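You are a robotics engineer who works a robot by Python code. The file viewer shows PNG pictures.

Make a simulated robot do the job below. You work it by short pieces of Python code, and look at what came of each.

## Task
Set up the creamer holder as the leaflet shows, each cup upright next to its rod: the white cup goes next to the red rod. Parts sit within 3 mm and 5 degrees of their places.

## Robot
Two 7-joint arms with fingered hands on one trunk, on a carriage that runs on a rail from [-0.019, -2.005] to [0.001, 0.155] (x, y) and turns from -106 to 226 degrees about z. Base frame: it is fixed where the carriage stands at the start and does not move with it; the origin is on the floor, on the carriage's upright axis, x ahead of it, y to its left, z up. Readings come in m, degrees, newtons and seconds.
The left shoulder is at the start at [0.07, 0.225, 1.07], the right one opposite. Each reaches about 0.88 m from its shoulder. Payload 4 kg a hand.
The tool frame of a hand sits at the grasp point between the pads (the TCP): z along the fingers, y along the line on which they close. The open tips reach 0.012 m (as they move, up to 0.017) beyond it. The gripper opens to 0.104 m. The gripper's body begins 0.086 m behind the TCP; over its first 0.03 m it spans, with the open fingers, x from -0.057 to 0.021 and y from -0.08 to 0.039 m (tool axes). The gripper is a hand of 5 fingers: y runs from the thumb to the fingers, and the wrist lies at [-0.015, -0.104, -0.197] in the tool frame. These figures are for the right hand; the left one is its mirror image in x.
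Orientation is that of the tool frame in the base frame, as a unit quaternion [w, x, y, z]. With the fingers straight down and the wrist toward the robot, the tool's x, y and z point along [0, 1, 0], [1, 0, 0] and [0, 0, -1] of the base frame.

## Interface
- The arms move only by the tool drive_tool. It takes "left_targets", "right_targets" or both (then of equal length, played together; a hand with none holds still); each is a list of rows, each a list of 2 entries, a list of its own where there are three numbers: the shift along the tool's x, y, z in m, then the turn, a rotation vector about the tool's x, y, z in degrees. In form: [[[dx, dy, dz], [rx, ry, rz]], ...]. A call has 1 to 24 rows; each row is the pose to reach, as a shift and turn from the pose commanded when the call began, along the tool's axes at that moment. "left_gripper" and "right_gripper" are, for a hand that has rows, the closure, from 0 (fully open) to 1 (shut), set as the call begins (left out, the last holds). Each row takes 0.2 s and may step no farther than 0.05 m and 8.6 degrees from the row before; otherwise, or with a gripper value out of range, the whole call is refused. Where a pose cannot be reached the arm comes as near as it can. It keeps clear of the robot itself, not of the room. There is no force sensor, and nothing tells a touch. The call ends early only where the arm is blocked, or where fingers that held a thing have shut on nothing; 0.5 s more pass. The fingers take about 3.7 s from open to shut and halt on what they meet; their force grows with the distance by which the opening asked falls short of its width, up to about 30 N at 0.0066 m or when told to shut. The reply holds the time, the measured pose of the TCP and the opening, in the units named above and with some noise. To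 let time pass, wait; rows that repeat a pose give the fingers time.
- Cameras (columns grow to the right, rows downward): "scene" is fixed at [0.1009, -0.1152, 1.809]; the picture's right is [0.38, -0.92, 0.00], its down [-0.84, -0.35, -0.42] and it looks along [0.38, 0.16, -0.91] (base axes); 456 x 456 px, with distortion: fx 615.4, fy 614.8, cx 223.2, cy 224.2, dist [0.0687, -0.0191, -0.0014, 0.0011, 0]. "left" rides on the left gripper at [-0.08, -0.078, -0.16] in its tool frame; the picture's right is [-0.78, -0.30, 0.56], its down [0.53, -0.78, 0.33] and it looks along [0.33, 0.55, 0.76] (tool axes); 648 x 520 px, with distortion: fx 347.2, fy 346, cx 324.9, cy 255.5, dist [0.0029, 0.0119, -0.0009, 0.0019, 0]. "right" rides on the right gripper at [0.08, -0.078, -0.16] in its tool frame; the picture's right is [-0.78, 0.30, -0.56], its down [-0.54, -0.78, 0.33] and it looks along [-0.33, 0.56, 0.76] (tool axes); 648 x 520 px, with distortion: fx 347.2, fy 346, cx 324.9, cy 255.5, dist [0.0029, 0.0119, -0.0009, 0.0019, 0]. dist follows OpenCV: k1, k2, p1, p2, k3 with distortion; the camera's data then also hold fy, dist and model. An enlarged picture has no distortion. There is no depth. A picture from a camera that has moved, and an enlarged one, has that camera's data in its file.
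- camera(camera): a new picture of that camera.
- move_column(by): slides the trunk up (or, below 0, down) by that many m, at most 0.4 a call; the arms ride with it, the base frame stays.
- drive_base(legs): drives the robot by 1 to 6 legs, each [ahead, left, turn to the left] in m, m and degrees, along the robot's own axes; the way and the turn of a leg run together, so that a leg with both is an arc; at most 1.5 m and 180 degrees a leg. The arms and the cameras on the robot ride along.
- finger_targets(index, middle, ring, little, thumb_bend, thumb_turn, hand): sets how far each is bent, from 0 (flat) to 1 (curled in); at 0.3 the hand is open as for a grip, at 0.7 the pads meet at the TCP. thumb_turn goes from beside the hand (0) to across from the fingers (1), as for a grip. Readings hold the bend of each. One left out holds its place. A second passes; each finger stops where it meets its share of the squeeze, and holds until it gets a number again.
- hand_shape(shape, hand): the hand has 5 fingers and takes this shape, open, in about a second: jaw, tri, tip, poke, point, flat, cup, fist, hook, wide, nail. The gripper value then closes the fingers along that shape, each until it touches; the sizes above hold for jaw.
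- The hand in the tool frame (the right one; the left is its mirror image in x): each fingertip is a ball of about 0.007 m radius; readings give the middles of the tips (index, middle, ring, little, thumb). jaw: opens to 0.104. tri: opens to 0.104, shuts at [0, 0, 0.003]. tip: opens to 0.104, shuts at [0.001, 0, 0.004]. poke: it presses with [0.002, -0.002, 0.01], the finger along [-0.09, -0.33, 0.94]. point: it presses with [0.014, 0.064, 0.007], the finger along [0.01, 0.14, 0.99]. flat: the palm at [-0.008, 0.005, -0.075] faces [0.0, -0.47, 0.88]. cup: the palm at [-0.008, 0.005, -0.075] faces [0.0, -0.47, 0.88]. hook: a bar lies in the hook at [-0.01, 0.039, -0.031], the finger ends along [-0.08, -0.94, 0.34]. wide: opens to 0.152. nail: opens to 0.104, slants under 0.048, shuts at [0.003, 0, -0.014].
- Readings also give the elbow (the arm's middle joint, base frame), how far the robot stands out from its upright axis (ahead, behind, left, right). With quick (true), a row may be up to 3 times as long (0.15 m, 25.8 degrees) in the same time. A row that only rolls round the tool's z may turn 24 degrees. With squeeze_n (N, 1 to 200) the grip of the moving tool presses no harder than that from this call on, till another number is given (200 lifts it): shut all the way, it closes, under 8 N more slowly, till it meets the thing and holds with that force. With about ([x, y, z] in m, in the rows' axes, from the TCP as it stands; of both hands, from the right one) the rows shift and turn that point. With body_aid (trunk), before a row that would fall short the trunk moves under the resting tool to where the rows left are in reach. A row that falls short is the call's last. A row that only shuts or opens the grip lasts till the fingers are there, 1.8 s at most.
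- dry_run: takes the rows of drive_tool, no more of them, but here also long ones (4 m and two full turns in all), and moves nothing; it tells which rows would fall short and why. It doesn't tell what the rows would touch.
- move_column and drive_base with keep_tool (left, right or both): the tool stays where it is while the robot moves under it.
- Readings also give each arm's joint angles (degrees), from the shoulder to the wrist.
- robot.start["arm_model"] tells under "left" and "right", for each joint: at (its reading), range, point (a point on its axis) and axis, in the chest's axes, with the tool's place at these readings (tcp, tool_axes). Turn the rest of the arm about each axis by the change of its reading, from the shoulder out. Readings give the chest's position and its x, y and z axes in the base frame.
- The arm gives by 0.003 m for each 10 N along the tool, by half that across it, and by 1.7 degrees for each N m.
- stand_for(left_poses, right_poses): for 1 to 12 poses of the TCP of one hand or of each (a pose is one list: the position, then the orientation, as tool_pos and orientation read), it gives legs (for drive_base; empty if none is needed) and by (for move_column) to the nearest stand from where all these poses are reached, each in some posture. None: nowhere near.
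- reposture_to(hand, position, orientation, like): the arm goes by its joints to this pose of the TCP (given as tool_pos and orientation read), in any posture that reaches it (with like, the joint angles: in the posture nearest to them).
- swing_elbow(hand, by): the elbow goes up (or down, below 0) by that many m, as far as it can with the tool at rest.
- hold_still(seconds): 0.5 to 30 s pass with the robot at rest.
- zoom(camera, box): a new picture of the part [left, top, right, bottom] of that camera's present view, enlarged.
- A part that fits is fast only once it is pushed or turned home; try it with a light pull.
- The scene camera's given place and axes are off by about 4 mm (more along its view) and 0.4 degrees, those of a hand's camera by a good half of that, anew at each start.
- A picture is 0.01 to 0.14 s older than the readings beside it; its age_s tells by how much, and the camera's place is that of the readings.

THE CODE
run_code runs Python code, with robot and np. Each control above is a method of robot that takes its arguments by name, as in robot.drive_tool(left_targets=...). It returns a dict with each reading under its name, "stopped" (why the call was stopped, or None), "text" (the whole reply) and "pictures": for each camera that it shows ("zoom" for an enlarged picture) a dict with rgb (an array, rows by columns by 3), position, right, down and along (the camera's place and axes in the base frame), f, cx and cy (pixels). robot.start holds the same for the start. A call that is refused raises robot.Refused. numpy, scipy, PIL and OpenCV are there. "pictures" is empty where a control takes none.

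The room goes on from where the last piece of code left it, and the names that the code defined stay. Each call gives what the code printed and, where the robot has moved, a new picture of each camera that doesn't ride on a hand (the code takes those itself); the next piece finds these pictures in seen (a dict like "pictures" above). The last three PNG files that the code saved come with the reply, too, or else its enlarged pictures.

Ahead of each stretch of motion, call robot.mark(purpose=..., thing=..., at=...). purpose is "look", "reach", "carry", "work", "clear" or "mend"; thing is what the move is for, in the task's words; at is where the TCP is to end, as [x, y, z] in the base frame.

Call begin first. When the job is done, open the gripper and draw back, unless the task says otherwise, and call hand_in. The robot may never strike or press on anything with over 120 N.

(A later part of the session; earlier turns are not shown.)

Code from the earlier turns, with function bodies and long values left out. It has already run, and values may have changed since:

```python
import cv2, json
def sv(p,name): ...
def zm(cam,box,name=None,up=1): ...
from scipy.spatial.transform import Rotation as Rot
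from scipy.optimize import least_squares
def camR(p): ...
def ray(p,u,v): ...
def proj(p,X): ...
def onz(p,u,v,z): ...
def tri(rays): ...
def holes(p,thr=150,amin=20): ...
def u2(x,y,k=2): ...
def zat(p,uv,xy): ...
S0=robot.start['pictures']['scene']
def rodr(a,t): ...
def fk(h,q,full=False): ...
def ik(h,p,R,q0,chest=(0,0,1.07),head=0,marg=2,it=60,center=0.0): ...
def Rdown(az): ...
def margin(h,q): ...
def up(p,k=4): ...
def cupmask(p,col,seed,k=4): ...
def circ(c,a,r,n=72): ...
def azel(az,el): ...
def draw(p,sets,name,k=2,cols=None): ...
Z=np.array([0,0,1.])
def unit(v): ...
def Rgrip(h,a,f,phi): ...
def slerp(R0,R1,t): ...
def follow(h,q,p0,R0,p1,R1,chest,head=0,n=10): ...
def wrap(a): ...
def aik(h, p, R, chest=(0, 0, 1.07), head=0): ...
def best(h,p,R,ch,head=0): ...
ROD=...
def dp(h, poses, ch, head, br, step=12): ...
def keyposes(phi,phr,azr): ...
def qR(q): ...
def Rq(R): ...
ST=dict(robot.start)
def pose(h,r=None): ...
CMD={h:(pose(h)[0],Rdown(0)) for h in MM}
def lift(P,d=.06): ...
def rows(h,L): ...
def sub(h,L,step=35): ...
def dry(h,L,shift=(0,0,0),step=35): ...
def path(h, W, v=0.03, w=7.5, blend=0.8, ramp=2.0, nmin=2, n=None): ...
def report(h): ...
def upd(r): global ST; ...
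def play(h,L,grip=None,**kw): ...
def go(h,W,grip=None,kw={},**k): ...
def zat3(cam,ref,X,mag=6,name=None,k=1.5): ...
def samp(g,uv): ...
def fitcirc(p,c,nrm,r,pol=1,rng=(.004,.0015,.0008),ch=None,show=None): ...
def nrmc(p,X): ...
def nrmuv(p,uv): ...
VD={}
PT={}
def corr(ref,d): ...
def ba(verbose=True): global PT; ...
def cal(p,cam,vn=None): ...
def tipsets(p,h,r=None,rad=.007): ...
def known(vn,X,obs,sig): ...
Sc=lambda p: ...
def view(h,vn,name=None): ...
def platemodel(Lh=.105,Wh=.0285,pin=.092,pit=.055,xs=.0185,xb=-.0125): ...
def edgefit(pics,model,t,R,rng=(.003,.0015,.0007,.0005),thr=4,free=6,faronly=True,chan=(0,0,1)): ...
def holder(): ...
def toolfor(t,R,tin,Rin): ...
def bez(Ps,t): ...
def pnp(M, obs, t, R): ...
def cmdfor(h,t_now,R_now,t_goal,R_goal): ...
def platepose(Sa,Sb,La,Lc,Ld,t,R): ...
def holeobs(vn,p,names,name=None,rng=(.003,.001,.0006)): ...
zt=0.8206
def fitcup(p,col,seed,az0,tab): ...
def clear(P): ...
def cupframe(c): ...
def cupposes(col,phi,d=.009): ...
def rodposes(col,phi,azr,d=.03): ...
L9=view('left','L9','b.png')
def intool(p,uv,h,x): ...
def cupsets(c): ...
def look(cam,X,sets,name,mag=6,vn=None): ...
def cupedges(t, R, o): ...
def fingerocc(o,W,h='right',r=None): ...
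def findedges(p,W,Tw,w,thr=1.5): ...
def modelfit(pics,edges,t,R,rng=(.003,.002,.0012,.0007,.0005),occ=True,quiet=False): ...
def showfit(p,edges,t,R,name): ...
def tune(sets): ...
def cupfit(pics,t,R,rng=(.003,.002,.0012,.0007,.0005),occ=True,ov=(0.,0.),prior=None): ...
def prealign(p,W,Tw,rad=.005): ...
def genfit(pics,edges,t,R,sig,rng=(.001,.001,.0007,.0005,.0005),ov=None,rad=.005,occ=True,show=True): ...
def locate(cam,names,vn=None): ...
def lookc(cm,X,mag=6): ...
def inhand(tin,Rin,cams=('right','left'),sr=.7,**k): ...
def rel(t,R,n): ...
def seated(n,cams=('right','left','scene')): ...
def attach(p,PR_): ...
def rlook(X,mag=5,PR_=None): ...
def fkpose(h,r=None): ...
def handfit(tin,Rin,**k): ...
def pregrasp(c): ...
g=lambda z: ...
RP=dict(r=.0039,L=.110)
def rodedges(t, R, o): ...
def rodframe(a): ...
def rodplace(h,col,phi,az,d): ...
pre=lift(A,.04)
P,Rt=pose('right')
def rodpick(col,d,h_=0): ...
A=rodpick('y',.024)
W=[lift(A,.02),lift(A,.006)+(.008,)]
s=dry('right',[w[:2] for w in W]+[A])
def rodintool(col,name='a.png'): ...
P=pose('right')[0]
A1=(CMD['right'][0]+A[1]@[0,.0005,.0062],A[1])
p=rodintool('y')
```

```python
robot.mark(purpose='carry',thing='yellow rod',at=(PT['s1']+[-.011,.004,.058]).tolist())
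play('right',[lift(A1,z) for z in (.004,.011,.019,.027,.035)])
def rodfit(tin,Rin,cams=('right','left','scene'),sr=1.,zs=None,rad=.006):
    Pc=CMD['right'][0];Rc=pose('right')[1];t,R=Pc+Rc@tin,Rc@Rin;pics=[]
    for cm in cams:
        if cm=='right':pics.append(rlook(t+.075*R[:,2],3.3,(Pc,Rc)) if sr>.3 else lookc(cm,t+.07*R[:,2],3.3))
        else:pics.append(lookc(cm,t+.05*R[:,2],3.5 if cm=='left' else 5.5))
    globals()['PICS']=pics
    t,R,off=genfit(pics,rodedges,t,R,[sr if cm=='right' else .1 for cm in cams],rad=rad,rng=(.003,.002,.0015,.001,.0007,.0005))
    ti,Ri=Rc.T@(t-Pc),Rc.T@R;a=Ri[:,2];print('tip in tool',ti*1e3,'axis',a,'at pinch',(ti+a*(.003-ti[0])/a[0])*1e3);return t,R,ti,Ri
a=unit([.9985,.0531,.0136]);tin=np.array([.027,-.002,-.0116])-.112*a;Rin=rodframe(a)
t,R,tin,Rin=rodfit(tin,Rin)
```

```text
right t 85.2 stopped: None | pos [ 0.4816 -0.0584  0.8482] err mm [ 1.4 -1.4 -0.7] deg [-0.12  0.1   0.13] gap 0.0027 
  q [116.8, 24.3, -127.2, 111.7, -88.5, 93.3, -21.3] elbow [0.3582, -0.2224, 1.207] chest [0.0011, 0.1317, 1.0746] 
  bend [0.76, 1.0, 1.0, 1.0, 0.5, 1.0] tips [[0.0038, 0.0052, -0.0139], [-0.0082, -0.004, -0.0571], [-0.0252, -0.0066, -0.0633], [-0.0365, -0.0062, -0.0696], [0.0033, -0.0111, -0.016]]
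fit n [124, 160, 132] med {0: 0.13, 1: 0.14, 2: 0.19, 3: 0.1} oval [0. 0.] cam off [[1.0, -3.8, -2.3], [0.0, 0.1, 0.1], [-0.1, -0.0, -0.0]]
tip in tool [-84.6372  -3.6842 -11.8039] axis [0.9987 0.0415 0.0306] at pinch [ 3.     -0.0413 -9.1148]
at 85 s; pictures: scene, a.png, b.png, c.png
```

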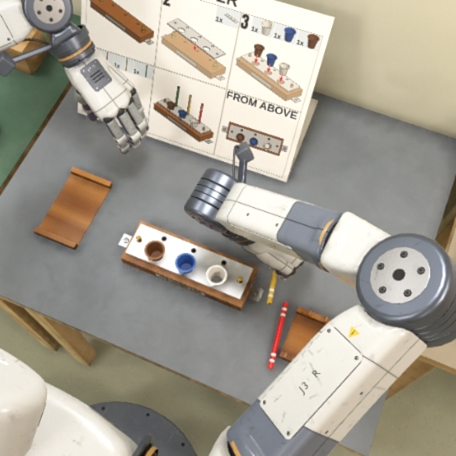

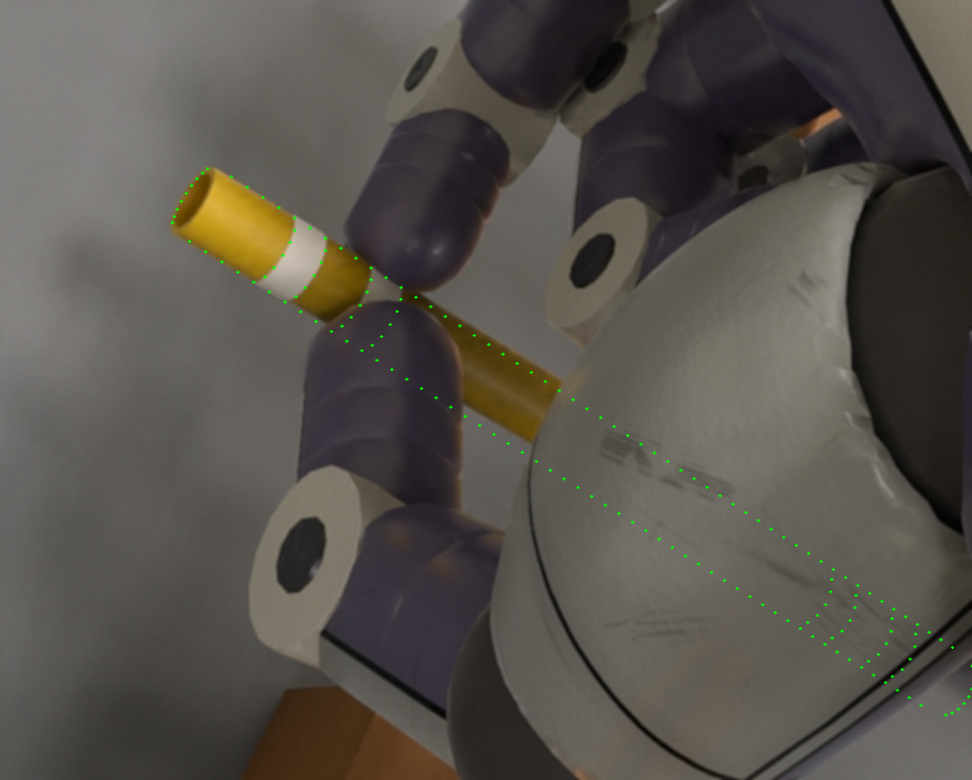

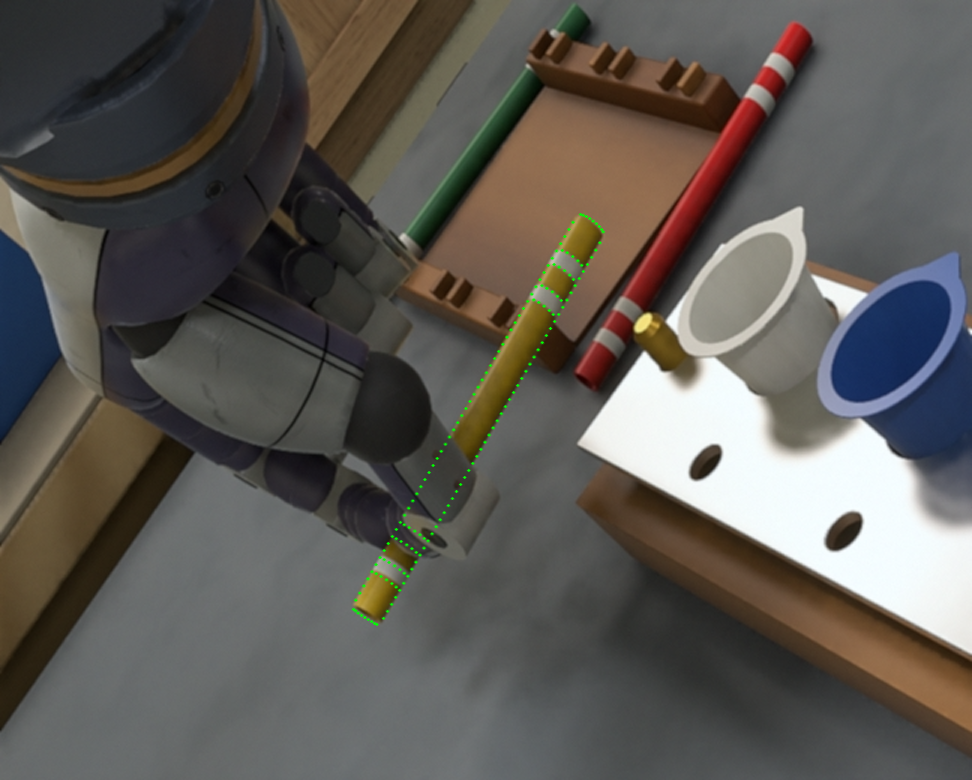

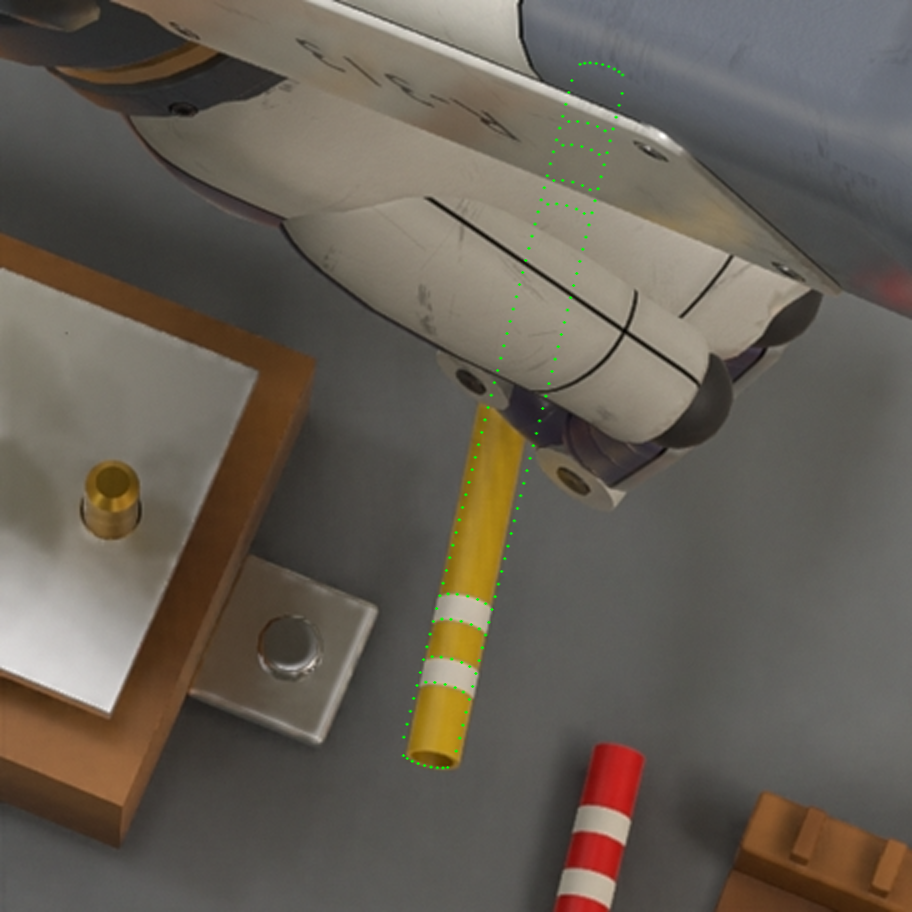

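```python
def rodmask(rgb,col):
    h=cv2.cvtColor(cv2.GaussianBlur(rgb,(0,0),.6),cv2.COLOR_RGB2HSV_FULL).astype(float);H=h[...,0]*360/256;S=h[...,1]/255;V=h[...,2]
    return {'y':(H>37)&(H<58)&(S>.45),'r':((H<12)|(H>345))&(S>.45),'g':(H>100)&(H<165)&(S>.33)}[col]&(V>20)
def rodrays(p,col,t,a,w=.012):
    m=rodmask(p['rgb'],col).astype(float);o=p['position'];zs=np.arange(-.004,.116,.0007);s=np.linspace(-w,w,241);Ed=[];Z_=[]
    for z in zs:
        C=t+z*a;n=unit(np.cross(C-o,a));v=np.nan_to_num(samp(m,proj(p,C+np.outer(s,n))))>.5
        if v.sum()<10:continue
        i=np.flatnonzero(v);runs=np.split(i,np.flatnonzero(np.diff(i)>25)+1);k=min(runs,key=lambda r:abs(s[r[-1]]-s[r[0]]-.008)+.1*abs(s[r].mean()))
        if k[0]>0 and k[-1]<240 and abs(s[k[-1]]-s[k[0]]-.0079)<.0009:Ed+=[C+s[k[0]]*n,C+s[k[-1]]*n];Z_.append(z)
    if len(Z_)<4:return np.zeros((0,3)),np.zeros(0)
    E,n,ok=findedges(p,np.array(Ed),np.tile(a,(len(Ed),1)),.0005,1.0);wd=np.linalg.norm(E[0::2]-E[1::2],axis=1);k=ok[0::2]&ok[1::2]
    if k.sum()<4:return np.zeros((0,3)),np.zeros(0)
    k&=abs(wd-np.median(wd[k]))<.00022
    return ((E[0::2]+E[1::2])/2)[k],wd[k]
def rodaxial(p,col,t,a):
    m=rodmask(p['rgb'],col).astype(float);o=p['position'];zs=np.arange(-.01,.122,.00005);v=o-t;v=unit(v-(v@a)*a);uv=proj(p,t+.004*v+np.outer(zs,a))
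    c=np.nan_to_num(samp(m,uv))>.5;g=np.stack([samp(p['rgb'][...,k].astype(float),uv) for k in range(3)],1).min(1);i=np.flatnonzero(np.diff(c.astype(int)));out=[]
    for j,k in zip(i[:-1],i[1:]):
        if not c[j+1] and abs(zs[k]-zs[j]-.004)<.0007 and g[(j+k)//2]>1.6*g[max(j-30,0)]:
            z=(zs[j]+zs[k])/2;e=min([.012,.022,.09,.1],key=lambda b:abs(b-z));out.append((e,t+.004*v+z*a))
    return out
def rodmeas(pics,col,t,a,wts=None,show=True,w=.012,free=()):
    wts=wts or [1]*len(pics);off=np.zeros((len(pics),3))
    for it in range(3):
        Q=[{**p,'position':p['position']+f} for p,f in zip(pics,off)]
        D=[rodrays(p,col,t,a,w) for p in Q];X=[rodaxial(p,col,t,a) for p in Q];Rf=rodframe(a)
        def f(x,split=False):
            tt=t+x[:3]*1e-3;aa=unit(a+Rf[:,:2]@x[3:5]*.01);r=[];ro=x[5:].reshape(-1,3)
            for i,(p,(C,_),ax) in enumerate(zip(Q,D,X)):
                sh=ro[i]*1e-3-off[i];o=p['position'];n=np.cross(C-o,aa);n/=np.linalg.norm(n,axis=1)[:,None]+1e-12;r.append(((C+sh-tt)*n).sum(1)*1e3*wts[i]);e_=[]
                for z,P_ in ax:
                    v=o-tt;v=unit(v-(v@aa)*aa);d=unit(P_-o);e_.append((tt+z*aa+.004*v-P_-sh)@unit(aa-(aa@d)*d)*1e3*wts[i])
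                r.append(np.array(e_))
            if split:return r
            return np.concatenate(r+[x[:5]*.003]+[ro[i]*(.1 if i in free else 30) for i in range(len(pics))])
        s=least_squares(f,np.r_[np.zeros(5),off.ravel()*1e3],loss='soft_l1',f_scale=.1);r=f(s.x,True)
        t=t+s.x[:3]*1e-3;a=unit(a+Rf[:,:2]@s.x[3:5]*.01);off=s.x[5:].reshape(-1,3)*1e-3
    for i,(C,wd) in enumerate(D):print(f'  view{i} n={len(C)}',f'z {((C-t)@a).min()*1e3:.0f}..{((C-t)@a).max()*1e3:.0f} width {np.median(wd)*1e3:.2f} res {np.abs(r[2*i]).mean():.2f}' if len(C) else '','bands',r[2*i+1].round(2),'off',(off[i]*1e3).round(1))
    if show:
        for p,f_,(C,_),nm in zip(pics,off,D,'abc'):
            q={**p,'position':p['position']+f_};draw(q,[t+rodedges(t,rodframe(a),q['position'])[0]@rodframe(a).T]+([C] if len(C) else []),nm+'.png',2 if p['rgb'].shape[1]==456 else 1.5,cols=[1,0])
    return t,a
RP['r']=.004
def rodfit(col,tin,ain,cams=('right','left','scene'),free=True,**k):
    Pc=CMD['right'][0];Rc=CMD['right'][1];t,a=Pc+Rc@tin,Rc@ain;pics=[]
    for cm in cams:
        if cm=='right':pics.append(rlook(t+.088*a,4.5) if free else lookc(cm,t+.088*a,4.5))
        else:pics.append(lookc(cm,t+.045*a,3.8 if cm=='left' else 6))
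    globals()['PICS']=pics
    t,a=rodmeas(pics,col,t,a,free=[i for i,cm in enumerate(cams) if cm=='right' and free],**k)
    ti,ai=Rc.T@(t-Pc),Rc.T@a;print('tip in tool',ti*1e3,'axis',ai,'at pinch',(ti+ai*(.003-ti[0])/ai[0])*1e3);return t,a,ti,ai
a=unit([.9985,.0531,.0136]);tin=np.array([.027,-.002,-.0116])-.112*a
t,a,tin,ain=rodfit('y',tin,a)
```

```text
view0 n=35 z 65..112 width 7.73 res 0.01 bands [0.] off [ 0.5  0.  -0.2]
  view1 n=60 z 2..111 width 7.63 res 0.05 bands [-0.14 -0.07  0.15] off [-0.  0. -0.]
  view2 n=60 z 0..51 width 7.70 res 0.02 bands [ 0.08 -0.02] off [ 0. -0.  0.]
tip in tool [-84.6026  -2.6997 -11.6962] axis [ 0.9999 -0.0051  0.0115] at pinch [  3.      -3.1428 -10.6926]
at 85 s; pictures: a.png, b.png, c.png
```

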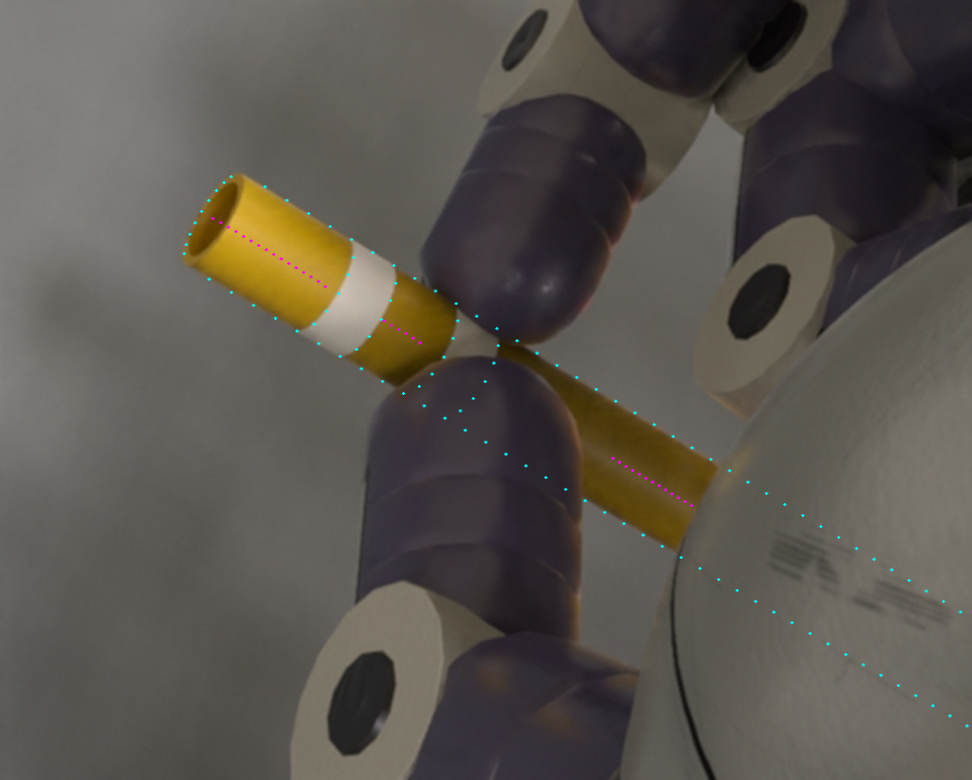

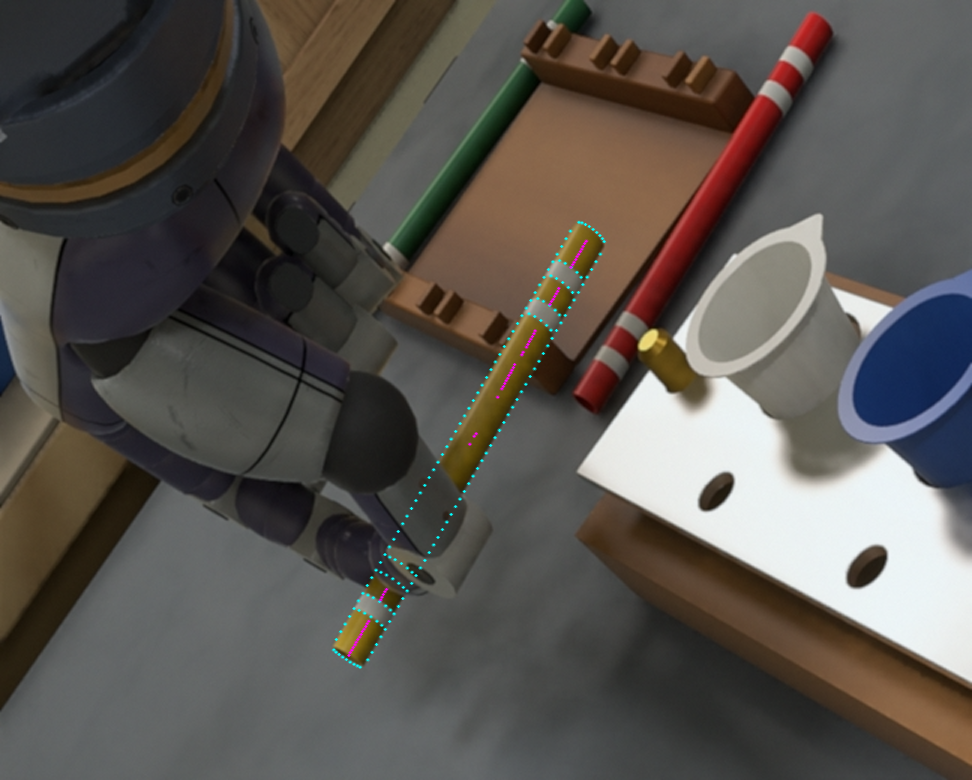

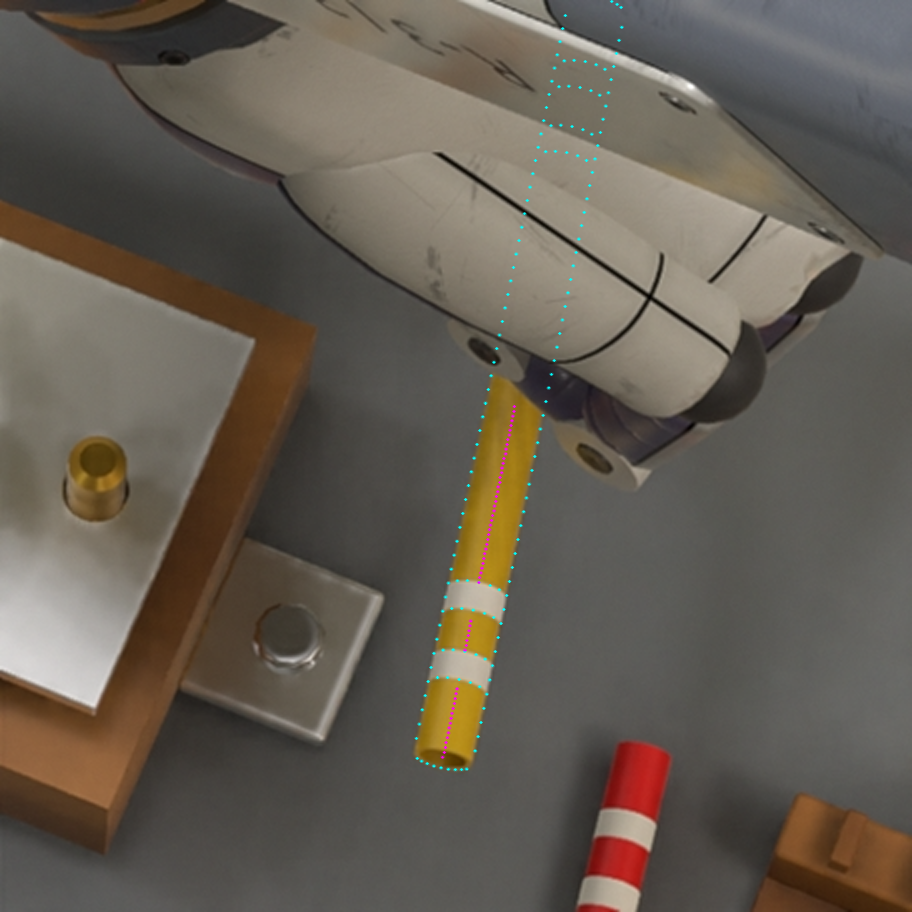

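```python
RP['r']=.0039
def Rzp(psi,th): return Rgrip('right',Z,azel(psi,0),th)
def rodgoal(tip,az,tin,ain):
    R=Rzp(az,0);v=R@ain;R=Rot.from_rotvec(np.cross(v,Z)).as_matrix()@R;return tip-R@tin,R
def track(L,q):
    out=[];ch=np.array(ST['chest position'])
    for p,R in L:
        Q,M,E=aik('right',p,R,ch)
        d=np.abs(Q-q).max(2);sc=np.minimum(M,25)-.6*d;i=np.unravel_index(sc.argmax(),sc.shape);q=Q[i];out.append(np.r_[q,M[i],d[i]].round())
    return np.array(out)
P0=CMD['right']
for az in [125,145,165]:
    B=rodgoal(PT['s1']+[0,0,.008],az,tin,ain);Q,M,E=aik('right',*B,np.array(ST['chest position']));print(az,[(Q[b,M[b].argmax()].round(),E[M[b].argmax()]) for b in (0,1)])
    for nm,end in [('ccw',az),('cw',az-360)]:
        W=[(bez([P0[0],P0[0]+[.02,-.02,.1],B[0]+[.04,-.08,.06],B[0]+[0,0,.03]],s_),Rzp(9.5+(end-9.5)*s_,90*(1-s_))) for s_ in np.linspace(0,1,9)[1:]]+[B,lift(B,-.035)]
        print('  ',nm,dry('right',W,step=60)[:200])
```

```text
125 [(array([  88.,   55., -113.,  109.,   23.,   39.,  141.]), array([ 0.2796, -0.3622,  1.0593])), (array([  98.,   52., -127.,  109., -145.,  -43.,  -49.]), array([ 0.294 , -0.35  ,  1.0949]))]
   ccw [10 rows] every row is in reach
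   cw [10 rows] right hand would fall short: row 4, 5, 6, 7, 8, 9 (row 4: joint 3, 6 at its end (1 is at the shoulder); short by 0.009 m and 9.0 degrees; another posture of the arm reaches the last pose; wi
145 [(array([  95.,   42., -122.,   94.,   19.,   63.,  147.]), array([ 0.334 , -0.3095,  1.0862])), (array([ 101.,   38., -133.,   94., -152.,  -66.,  -40.]), array([ 0.344 , -0.2928,  1.116 ]))]
   ccw [10 rows] every row is in reach
   cw [10 rows] right hand would fall short: row 4, 5, 6, 7, 8, 9, 10 (row 4: joint 3, 6 at its end (1 is at the shoulder); short by 0.004 m and 4.0 degrees; another posture of the arm reaches the last pose
165 [(array([  95.,   29., -126.,   78.,   16.,   85.,  149.]), array([ 0.3765, -0.2431,  1.0915])), (array([ 101.,   24., -138.,   78., -154.,  -88.,  -38.]), array([ 0.3839, -0.2191,  1.1227]))]
   ccw [10 rows] every row is in reach
   cw [10 rows] right hand would fall short: row 5, 6, 7, 8, 9, 10 (row 5: joint 3, 6 at its end (1 is at the shoulder); short by 0.028 m and 27.0 degrees; another posture of the arm reaches the last pose;
at 85 s; pictures: scene
```

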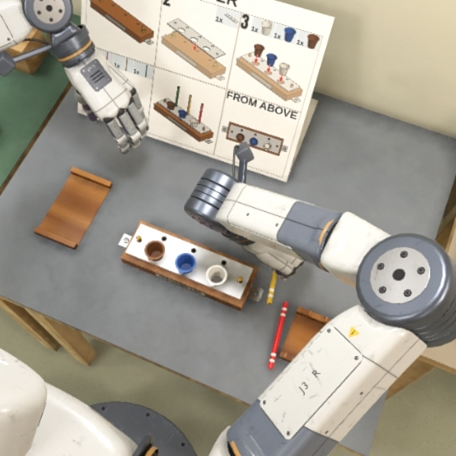

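```python
def track(L,q):
    out=[];ch=np.array(ST['chest position']);P=CMD['right'];q=np.array(q,float)
    for p,R in L:
        q0=q
        for s_ in (.25,.5,.75,1):q,e=ik('right',P[0]+(p-P[0])*s_,slerp(P[1],R,s_),q,ch,marg=1,it=12)
        P=(p,R);out.append(np.r_[q,np.abs(q-q0).max(),e*1e3,(fk('right',q,True)[2][3]+ch)*100].round())
    return np.array(out)
def carry(P0,B,az0,az,n=22,c1=(.02,-.02,.09),c2=(.045,-.05,.07),k=1.):
    D0=Rzp(az0,90).T@P0[1];D1=Rzp(az,0).T@B[1];L=[]
    for u in np.arange(1,n+1)/n:
        s_=min(1,u*n/(n-2));s_=.8*s_+.2*(3*s_**2-2*s_**3)
        L.append((bez([P0[0],P0[0]+c1,B[0]+c2,B[0]+[0,0,.025],B[0]],u),Rzp(az0+(az-az0)*s_,90*(1-s_**k))@slerp(D0,D1,s_)))
    return L
def steps(L):
    P=[CMD['right']]+L;return max(np.degrees(Rot.from_matrix(b[1]@a[1].T).magnitude()) for a,b in zip(P[:-1],P[1:])),max(np.linalg.norm(b[0]-a[0]) for a,b in zip(P[:-1],P[1:]))
B=rodgoal(PT['s1']+[0,0,.010],140,tin,ain)
for k in [1.,1.5]:
    L=carry(P0,B,9.5,140,24,k=k);print(steps(L));T=track(L,ST['right_joint angles'])
    print(np.c_[T,[((p+R@tin-PT['s1'])*1e3).round() for p,R in L]].astype(int))
    print(robot.dry_run(right_targets=rows('right',L))['text'][:200])
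```

```text
(np.float64(7.929283342960605), np.float64(0.015264943884035969))
[[ 120   26 -127  116  -93   92  -22    5    0   35  -23  122  -36 -158   16]
 [ 122   29 -127  121  -97   90  -23    4    0   34  -24  123  -32 -165   25]
 [ 125   31 -127  125 -102   88  -24    5    0   32  -26  123  -28 -170   33]
 [ 127   34 -127  129 -106   86  -26    5    0   31  -27  124  -23 -173   41]
 [ 128   38 -127  132 -112   83  -28    5    0   30  -29  124  -18 -174   47]
 [ 130   42 -127  136 -117   79  -30    5    0   28  -31  123  -13 -172   52]
 [ 131   46 -127  138 -122   74  -33    5    0   27  -33  123   -7 -169   56]
 [ 131   51 -127  140 -127   68  -37    6    0   25  -35  121   -2 -163   59]
 [ 131   56 -127  141 -131   61  -41    7    0   23  -37  120    4 -156   61]
 [ 130   61 -127  141 -133   53  -45    8    0   22  -38  118   10 -146   62]
 [ 129   65 -128  141 -134   43  -50    9    0   20  -39  117   15 -135   62]
 [ 128   67 -129  139 -134   33  -55   10    0   19  -40  115   19 -123   61]
 [ 127   68 -131  136 -131   22  -61   11    0   19  -40  115   22 -109   59]
 [ 129   66 -136  133 -125   10  -68   12    0   20  -40  116   24  -95   57]
 [ 134   60 -146  129 -122   -5  -69   15    8   21  -38  119   25  -80   53]
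 [ 131   58 -146  125 -135  -15  -57   13    3   23  -38  119   24  -66   49]
 [ 127   55 -146  121 -138  -25  -55   10    0   25  -36  118   22  -52   45]
 [ 123   51 -145  116 -139  -34  -53    9    0   27  -35  118   19  -39   40]
 [ 119   48 -144  112 -140  -42  -52    8    0   29  -34  118   16  -27   35]
 [ 115   44 -143  107 -141  -50  -50    8    0   31  -32  117   11  -17   29]
 [ 112   41 -142  102 -141  -57  -48    7    0   32  -31  116    6   -9   24]
 [ 108   38 -141   98 -142  -64  -46    7    0   34  -29  115    2   -2   19]
 [ 108   38 -141   98 -142  -64  -47    1    0   34  -29  114    0   -1   14]
 [ 107   37 -141   98 -142  -64  -47    1    0   34  -29  114    0    0   10]]
every row is in reach
right fingertips at the last pose, as now bent (base frame): [[0.444, 0.084, 0.952], [0.472, 0.051, 0.939], [0.475, 0.044, 0.922], [0.479, 0.041, 0.91], [0.435, 0.07, 0.951]]
(np.float64(8.332425810078195), np.float64(0.015264943884035969))
[[ 119   26 -127  114  -91   93  -25    3    0   35  -23  122  -35 -158   20]
 [ 121   28 -126  117  -93   92  -28    3    0   34  -24  123  -31 -165   33]
 [ 124   29 -126  120  -96   90  -31    3    0   33  -25  123  -28 -170   44]
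 [ 126   31 -125  123  -99   89  -34    3    0   32  -26  124  -24 -173   54]
 [ 128   34 -124  126 -102   86  -37    3    0   31  -27  124  -20 -175   62]
 [ 129   37 -124  129 -105   83  -40    3    0   30  -28  124  -15 -174   69]
 [ 130   40 -123  132 -109   79  -43    4    0   28  -30  124  -10 -172   74]
 [ 131   44 -123  134 -113   75  -47    5    0   27  -32  123   -5 -168   78]
 [ 131   48 -122  136 -116   69  -51    6    0   26  -34  122    1 -162   80]
 [ 131   53 -122  138 -119   63  -55    7    0   24  -35  121    7 -154   80]
 [ 130   57 -121  138 -120   55  -60    8    0   23  -37  119   12 -145   79]
 [ 128   61 -122  138 -120   46  -66    9    0   22  -38  118   17 -134   77]
 [ 127   64 -122  136 -117   36  -73   10    0   21  -39  116   22 -121   73]
 [ 125   65 -124  134 -110   26  -84   10    0   21  -39  116   25 -107   69]
 [ 125   65 -128  130  -92   16 -104   20    0   21  -39  116   27  -92   63]
 [ 112   66 -116  127  -63   16 -137   33    0   22  -40  112   28  -77   57]
 [  96   66 -101  122  -44   22 -158   21    0   23  -40  109   26  -61   51]
 [  84   64  -91  117  -32   28 -171   13    0   24  -39  106   24  -47   44]
 [  67   60  -74  113  -33   38 -171   18    3   25  -38  101   20  -33   37]
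 [  56   54  -62  108  -34   46 -171   11    2   25  -36   96   14  -21   31]
 [  50   49  -56  103  -34   54 -171    8    1   26  -34   93    8  -10   25]
 [  47   44  -53   98  -32   61 -171    7    1   27  -32   91    2   -2   19]
 [  46   44  -52   98  -33   61 -171    1    0   26  -32   90    0   -1   14]
 [  45   43  -51   98  -34   62 -171    1    0   26  -31   90    0    0   10]]
every row is in reach
right fingertips at the last pose, as now bent (base frame): [[0.444, 0.084, 0.952], [0.472, 0.051, 0.939], [0.475, 0.044, 0.922], [0.479, 0.041, 0.91], [0.435, 0.07, 0.951]]
at 85 s; pictures: scene
```

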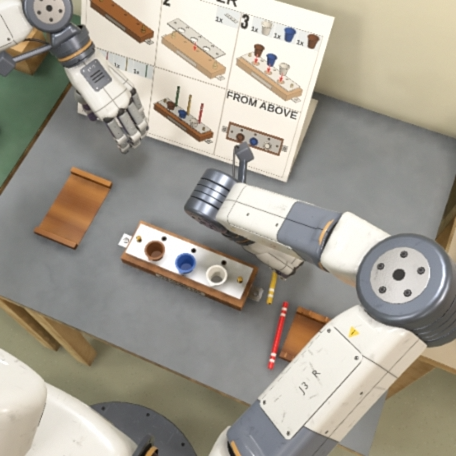

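```python
L=carry(P0,B,9.5,140,24,k=.92,c1=(.035,-.02,.09),c2=(.055,-.05,.07));print(steps(L));T=track(L,ST['right_joint angles']);print(T[10:20].astype(int))
s=robot.dry_run(right_targets=rows('right',L))['text'];assert 'every row' in s,s
robot.mark(purpose='carry',thing='yellow rod',at=(B[0]-[0,0,.036]).tolist())
play('right',L[:18])
assert ST['right_elbow'][2]>1.0
play('right',L[18:])
locate('left',['s0','s1','s2'],'L9');locate('scene',['s0','s2'])
t,a,tin,ain=rodfit('y',tin,ain)
def rrel(t,a,n): print('TIP rel hole',((t-PT[n])*1e3).round(2),'tilt deg',np.degrees(a[:2]).round(2))
rrel(t,a,'s1')
```

```text
(np.float64(7.869149676364631), np.float64(0.01585679716100797))
[[ 128   65 -129  139 -138   40  -47   10    0   20  -39  116]
 [ 127   67 -130  137 -137   30  -52   10    0   20  -40  115]
 [ 127   68 -132  135 -135   19  -57   11    0   19  -40  115]
 [ 129   66 -137  132 -131    7  -61   12    0   20  -40  116]
 [ 131   61 -144  128 -130   -6  -62   13    0   21  -39  118]
 [ 129   58 -146  124 -133  -17  -59   11    1   23  -37  118]
 [ 126   54 -146  120 -136  -26  -56   10    0   25  -36  118]
 [ 123   51 -146  115 -137  -35  -54    9    0   27  -35  118]
 [ 119   47 -145  111 -138  -43  -52    8    0   29  -33  118]
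 [ 115   44 -144  106 -139  -51  -51    7    0   31  -32  117]]
right t 89.3 stopped: None | pos [0.4442 0.0695 0.9736] err mm [-0.9 -1.6  0.1] deg [-0.1   0.04  0.44] gap 0.002 
  q [121.2, 51.5, -143.6, 115.0, -140.1, -34.7, -51.8] elbow [0.2653, -0.3524, 1.175] chest [0.0011, 0.1316, 1.0745] 
  bend [0.76, 1.0, 1.0, 1.0, 0.5, 1.0] tips [[0.0038, 0.0052, -0.0139], [-0.0082, -0.004, -0.0571], [-0.0258, -0.0056, -0.0638], [-0.0365, -0.0062, -0.0696], [0.0016, -0.0136, -0.0151]]
right t 90.9 stopped: None | pos [0.4298 0.09   0.9487] err mm [ 0.5 -0.1 -0.4] deg [-0.07  0.13  0.31] gap 0.002 
  q [104.7, 38.9, -137.4, 97.1, -145.8, -62.2, -44.3] elbow [0.3398, -0.2953, 1.1306] chest [0.0014, 0.1317, 1.0746] 
  bend [0.76, 1.0, 1.0, 1.0, 0.5, 1.0] tips [[0.0038, 0.0052, -0.0139], [-0.0082, -0.004, -0.0571], [-0.0258, -0.0056, -0.0638], [-0.0365, -0.0062, -0.0696], [0.0016, -0.0136, -0.0151]]
   left s0 [-0.05  0.21  0.  ] 4.6 0.07 72 True
   left s1 [-0.04  0.17  0.  ] 4.55 0.11 72 True
   left s2 [0.24 0.02 0.  ] 4.39 0.11 72 True
  locate left [-0.26 -0.01  0.35  0.03  0.01  0.05]
   scene s0 [0.05 0.27 0.  ] 4.55 0.03 72 True
   scene s2 [0.03 0.18 0.  ] 4.53 0.03 72 True
  locate scene [ 0.02  0.02  0.13 -0.01  0.01 -0.  ]
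  view0 n=32 z 66..112 width 7.63 res 0.13 bands [-0.] off [-0.8 -0.1 -0.1]
  view1 n=101 z 1..112 width 7.55 res 0.04 bands [-0.07  0.04  0.47] off [ 0. -0.  0.]
  view2 n=30 z 25..116 width 7.78 res 0.07 bands [-0.57 -1.36] off [-0.  0. -0.]
tip in tool [-85.4593  -4.3904 -18.3336] axis [ 0.9953 -0.0016  0.0972] at pinch [ 3.     -4.5338 -9.6983]
TIP rel hole [ 3.99 -5.56  9.08] tilt deg [-3.64  3.31]
at 91 s; pictures: scene, a.png, b.png, c.png
```

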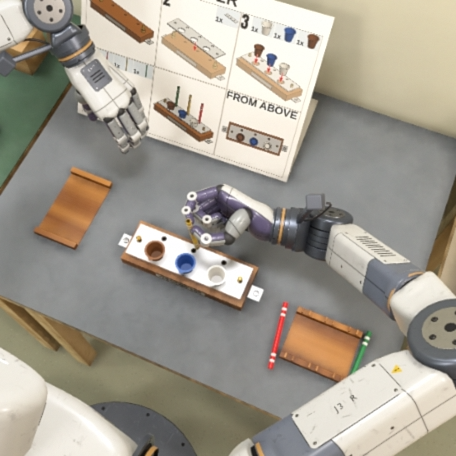

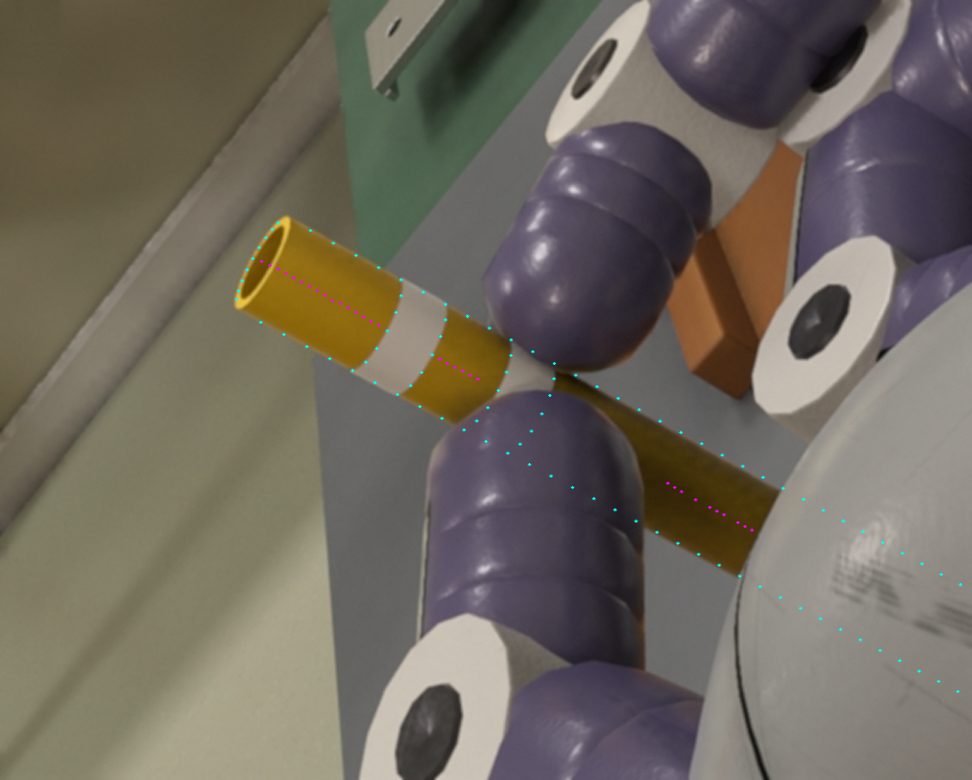

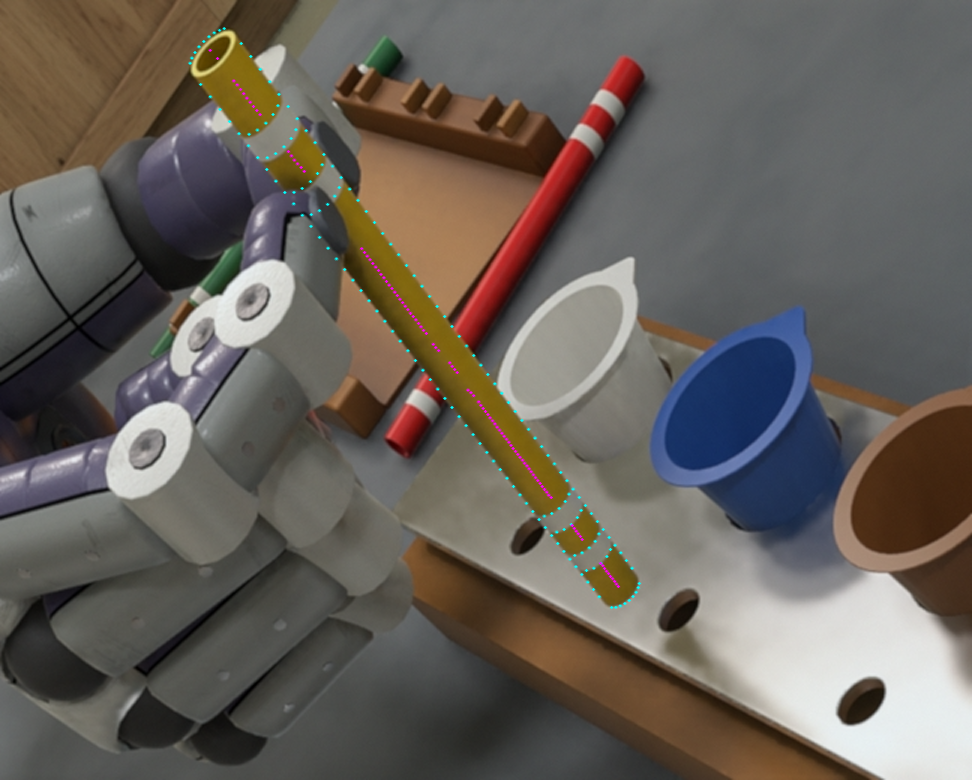

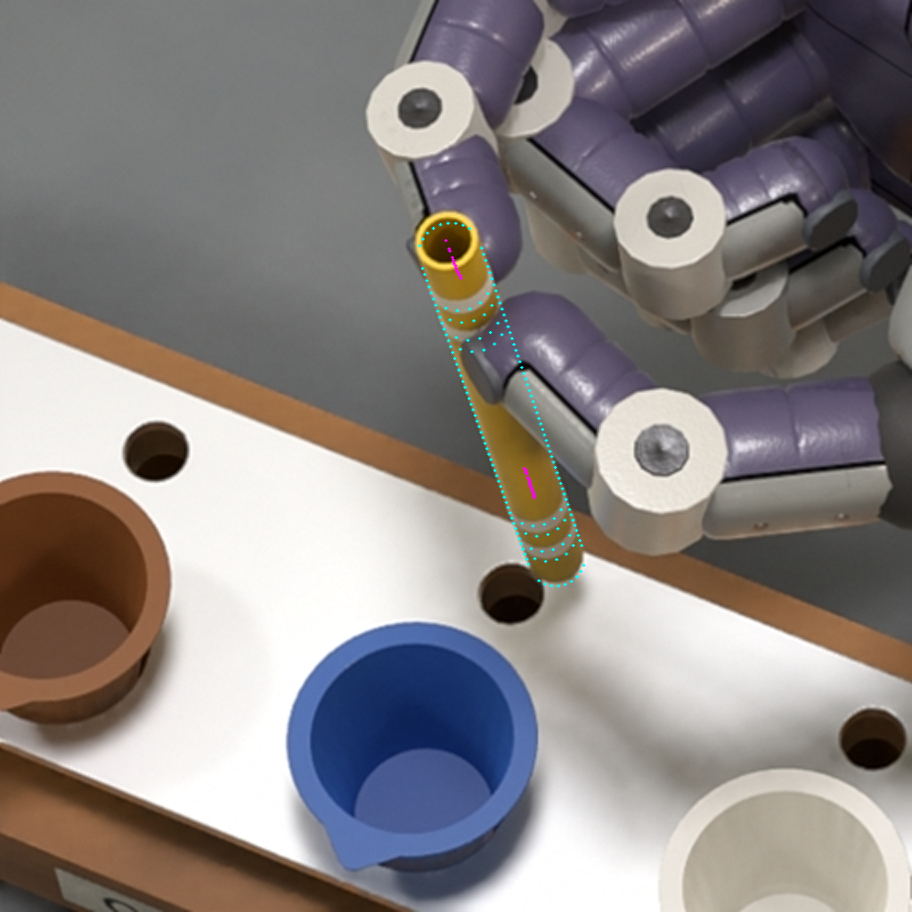

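```python
top,e=tri([ray(PICS[1],*u2(214,54,1.5)),ray(PICS[2],*u2(447,240))]);print('top',(top-PT['s1'])*1e3,e,(t+.112*a-PT['s1'])*1e3)
t,a=rodmeas(PICS[1:],'y',t,a,w=.007);rrel(t,a,'s1')
t,a=rodmeas(PICS,'y',t,a,w=.007,free=[0]);rrel(t,a,'s1')
```

```text
top [ -2.3692   1.9604 120.668 ] [0.000545475328512485, 0.0005454753285127162] [ -3.1235   0.9085 120.6627]
  view0 n=102 z 0..112 width 7.57 res 0.03 bands [-0.1   0.01  0.57] off [ 0. -0.  0.]
  view1 n=27 z 24..110 width 7.78 res 0.06 bands [-1.54] off [-0.  0. -0.]
TIP rel hole [ 4.06 -5.41  9.09] tilt deg [-3.74  3.12]
  view0 n=33 z 66..112 width 7.63 res 0.12 bands [-0.] off [-0.7 -0.1 -0.1]
  view1 n=101 z 1..112 width 7.56 res 0.04 bands [-0.06  0.04  0.39] off [ 0. -0.  0.]
  view2 n=26 z 25..109 width 7.79 res 0.10 bands [-0.62 -1.29] off [-0.  0. -0.]
TIP rel hole [ 3.96 -5.64  9.05] tilt deg [-3.61  3.41]
at 91 s; pictures: a.png, b.png, c.png
```

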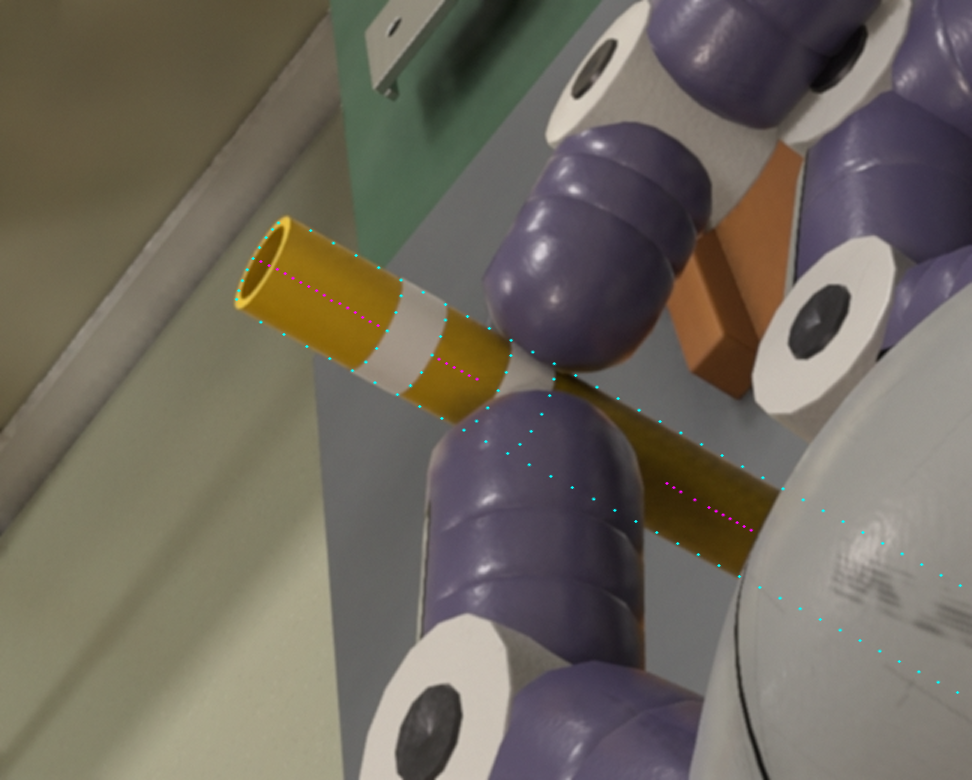

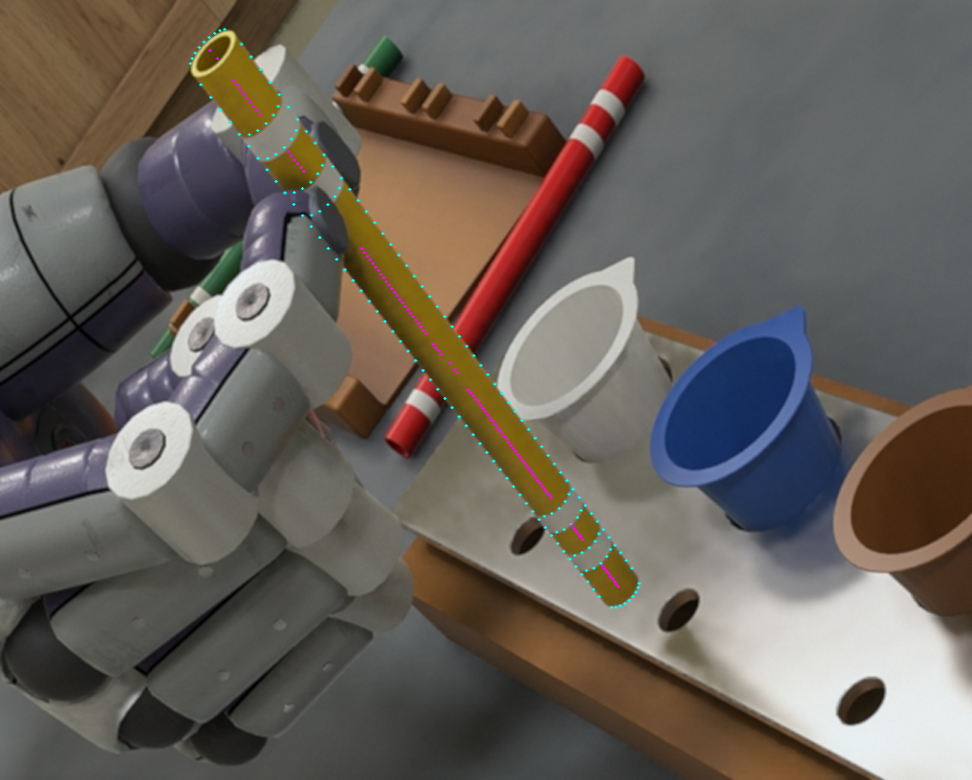

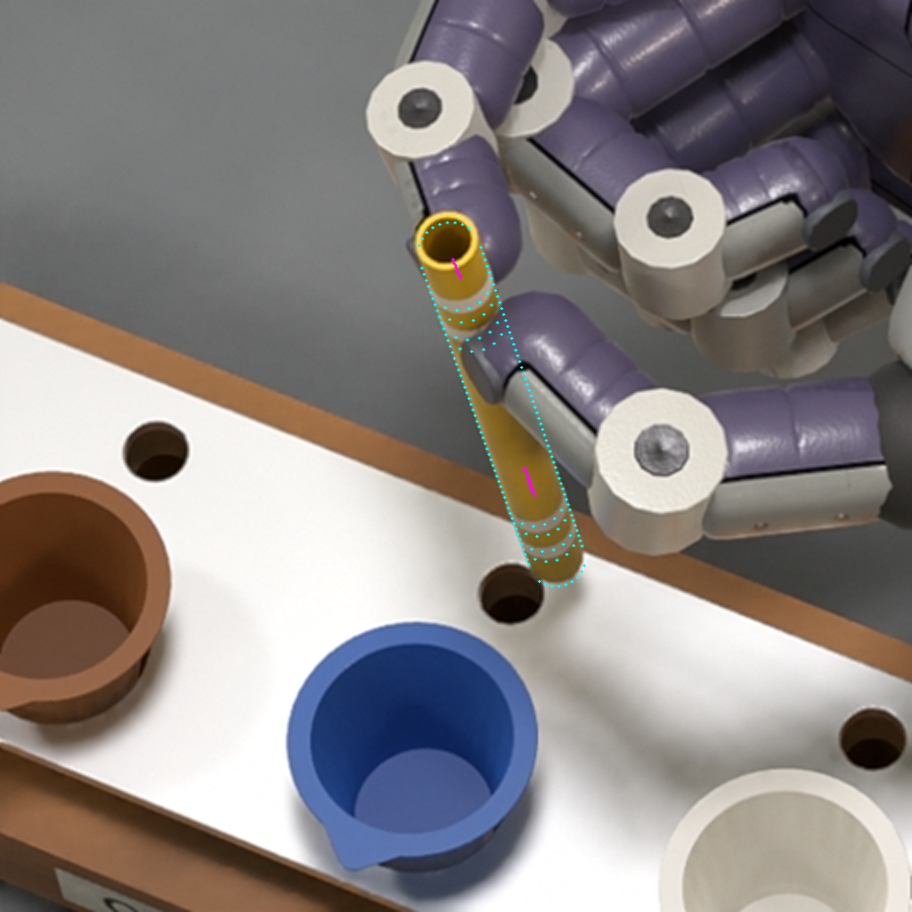

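```python
VD['nowscene']=np.zeros(6);VD['nowleft']=VD['L9'].copy()
La=lookc('left',top-[0,0,.015]);Sa=lookc('scene',top+[.01,0,-.02]);Lb=lookc('left',PT['s0']+[0,.02,0])
draw(La,[[top]],'a.png',1.5);draw(Sa,[[top]],'b.png',2);draw(Lb,[[PT[n] for n in ['bBL','bFL','pinL','s0']]],'c.png',1.5)
print(robot.camera(camera='left')['pictures']['left']['position']-L9['position'],robot.camera(camera='left')['pictures']['left']['along']-L9['along'],La['age_s'],Sa['age_s'])
```

```text
[ 0.0003  0.     -0.0001] [-0.0003  0.      0.    ] 0.042 0.031
at 91 s; pictures: a.png, b.png, c.png
```

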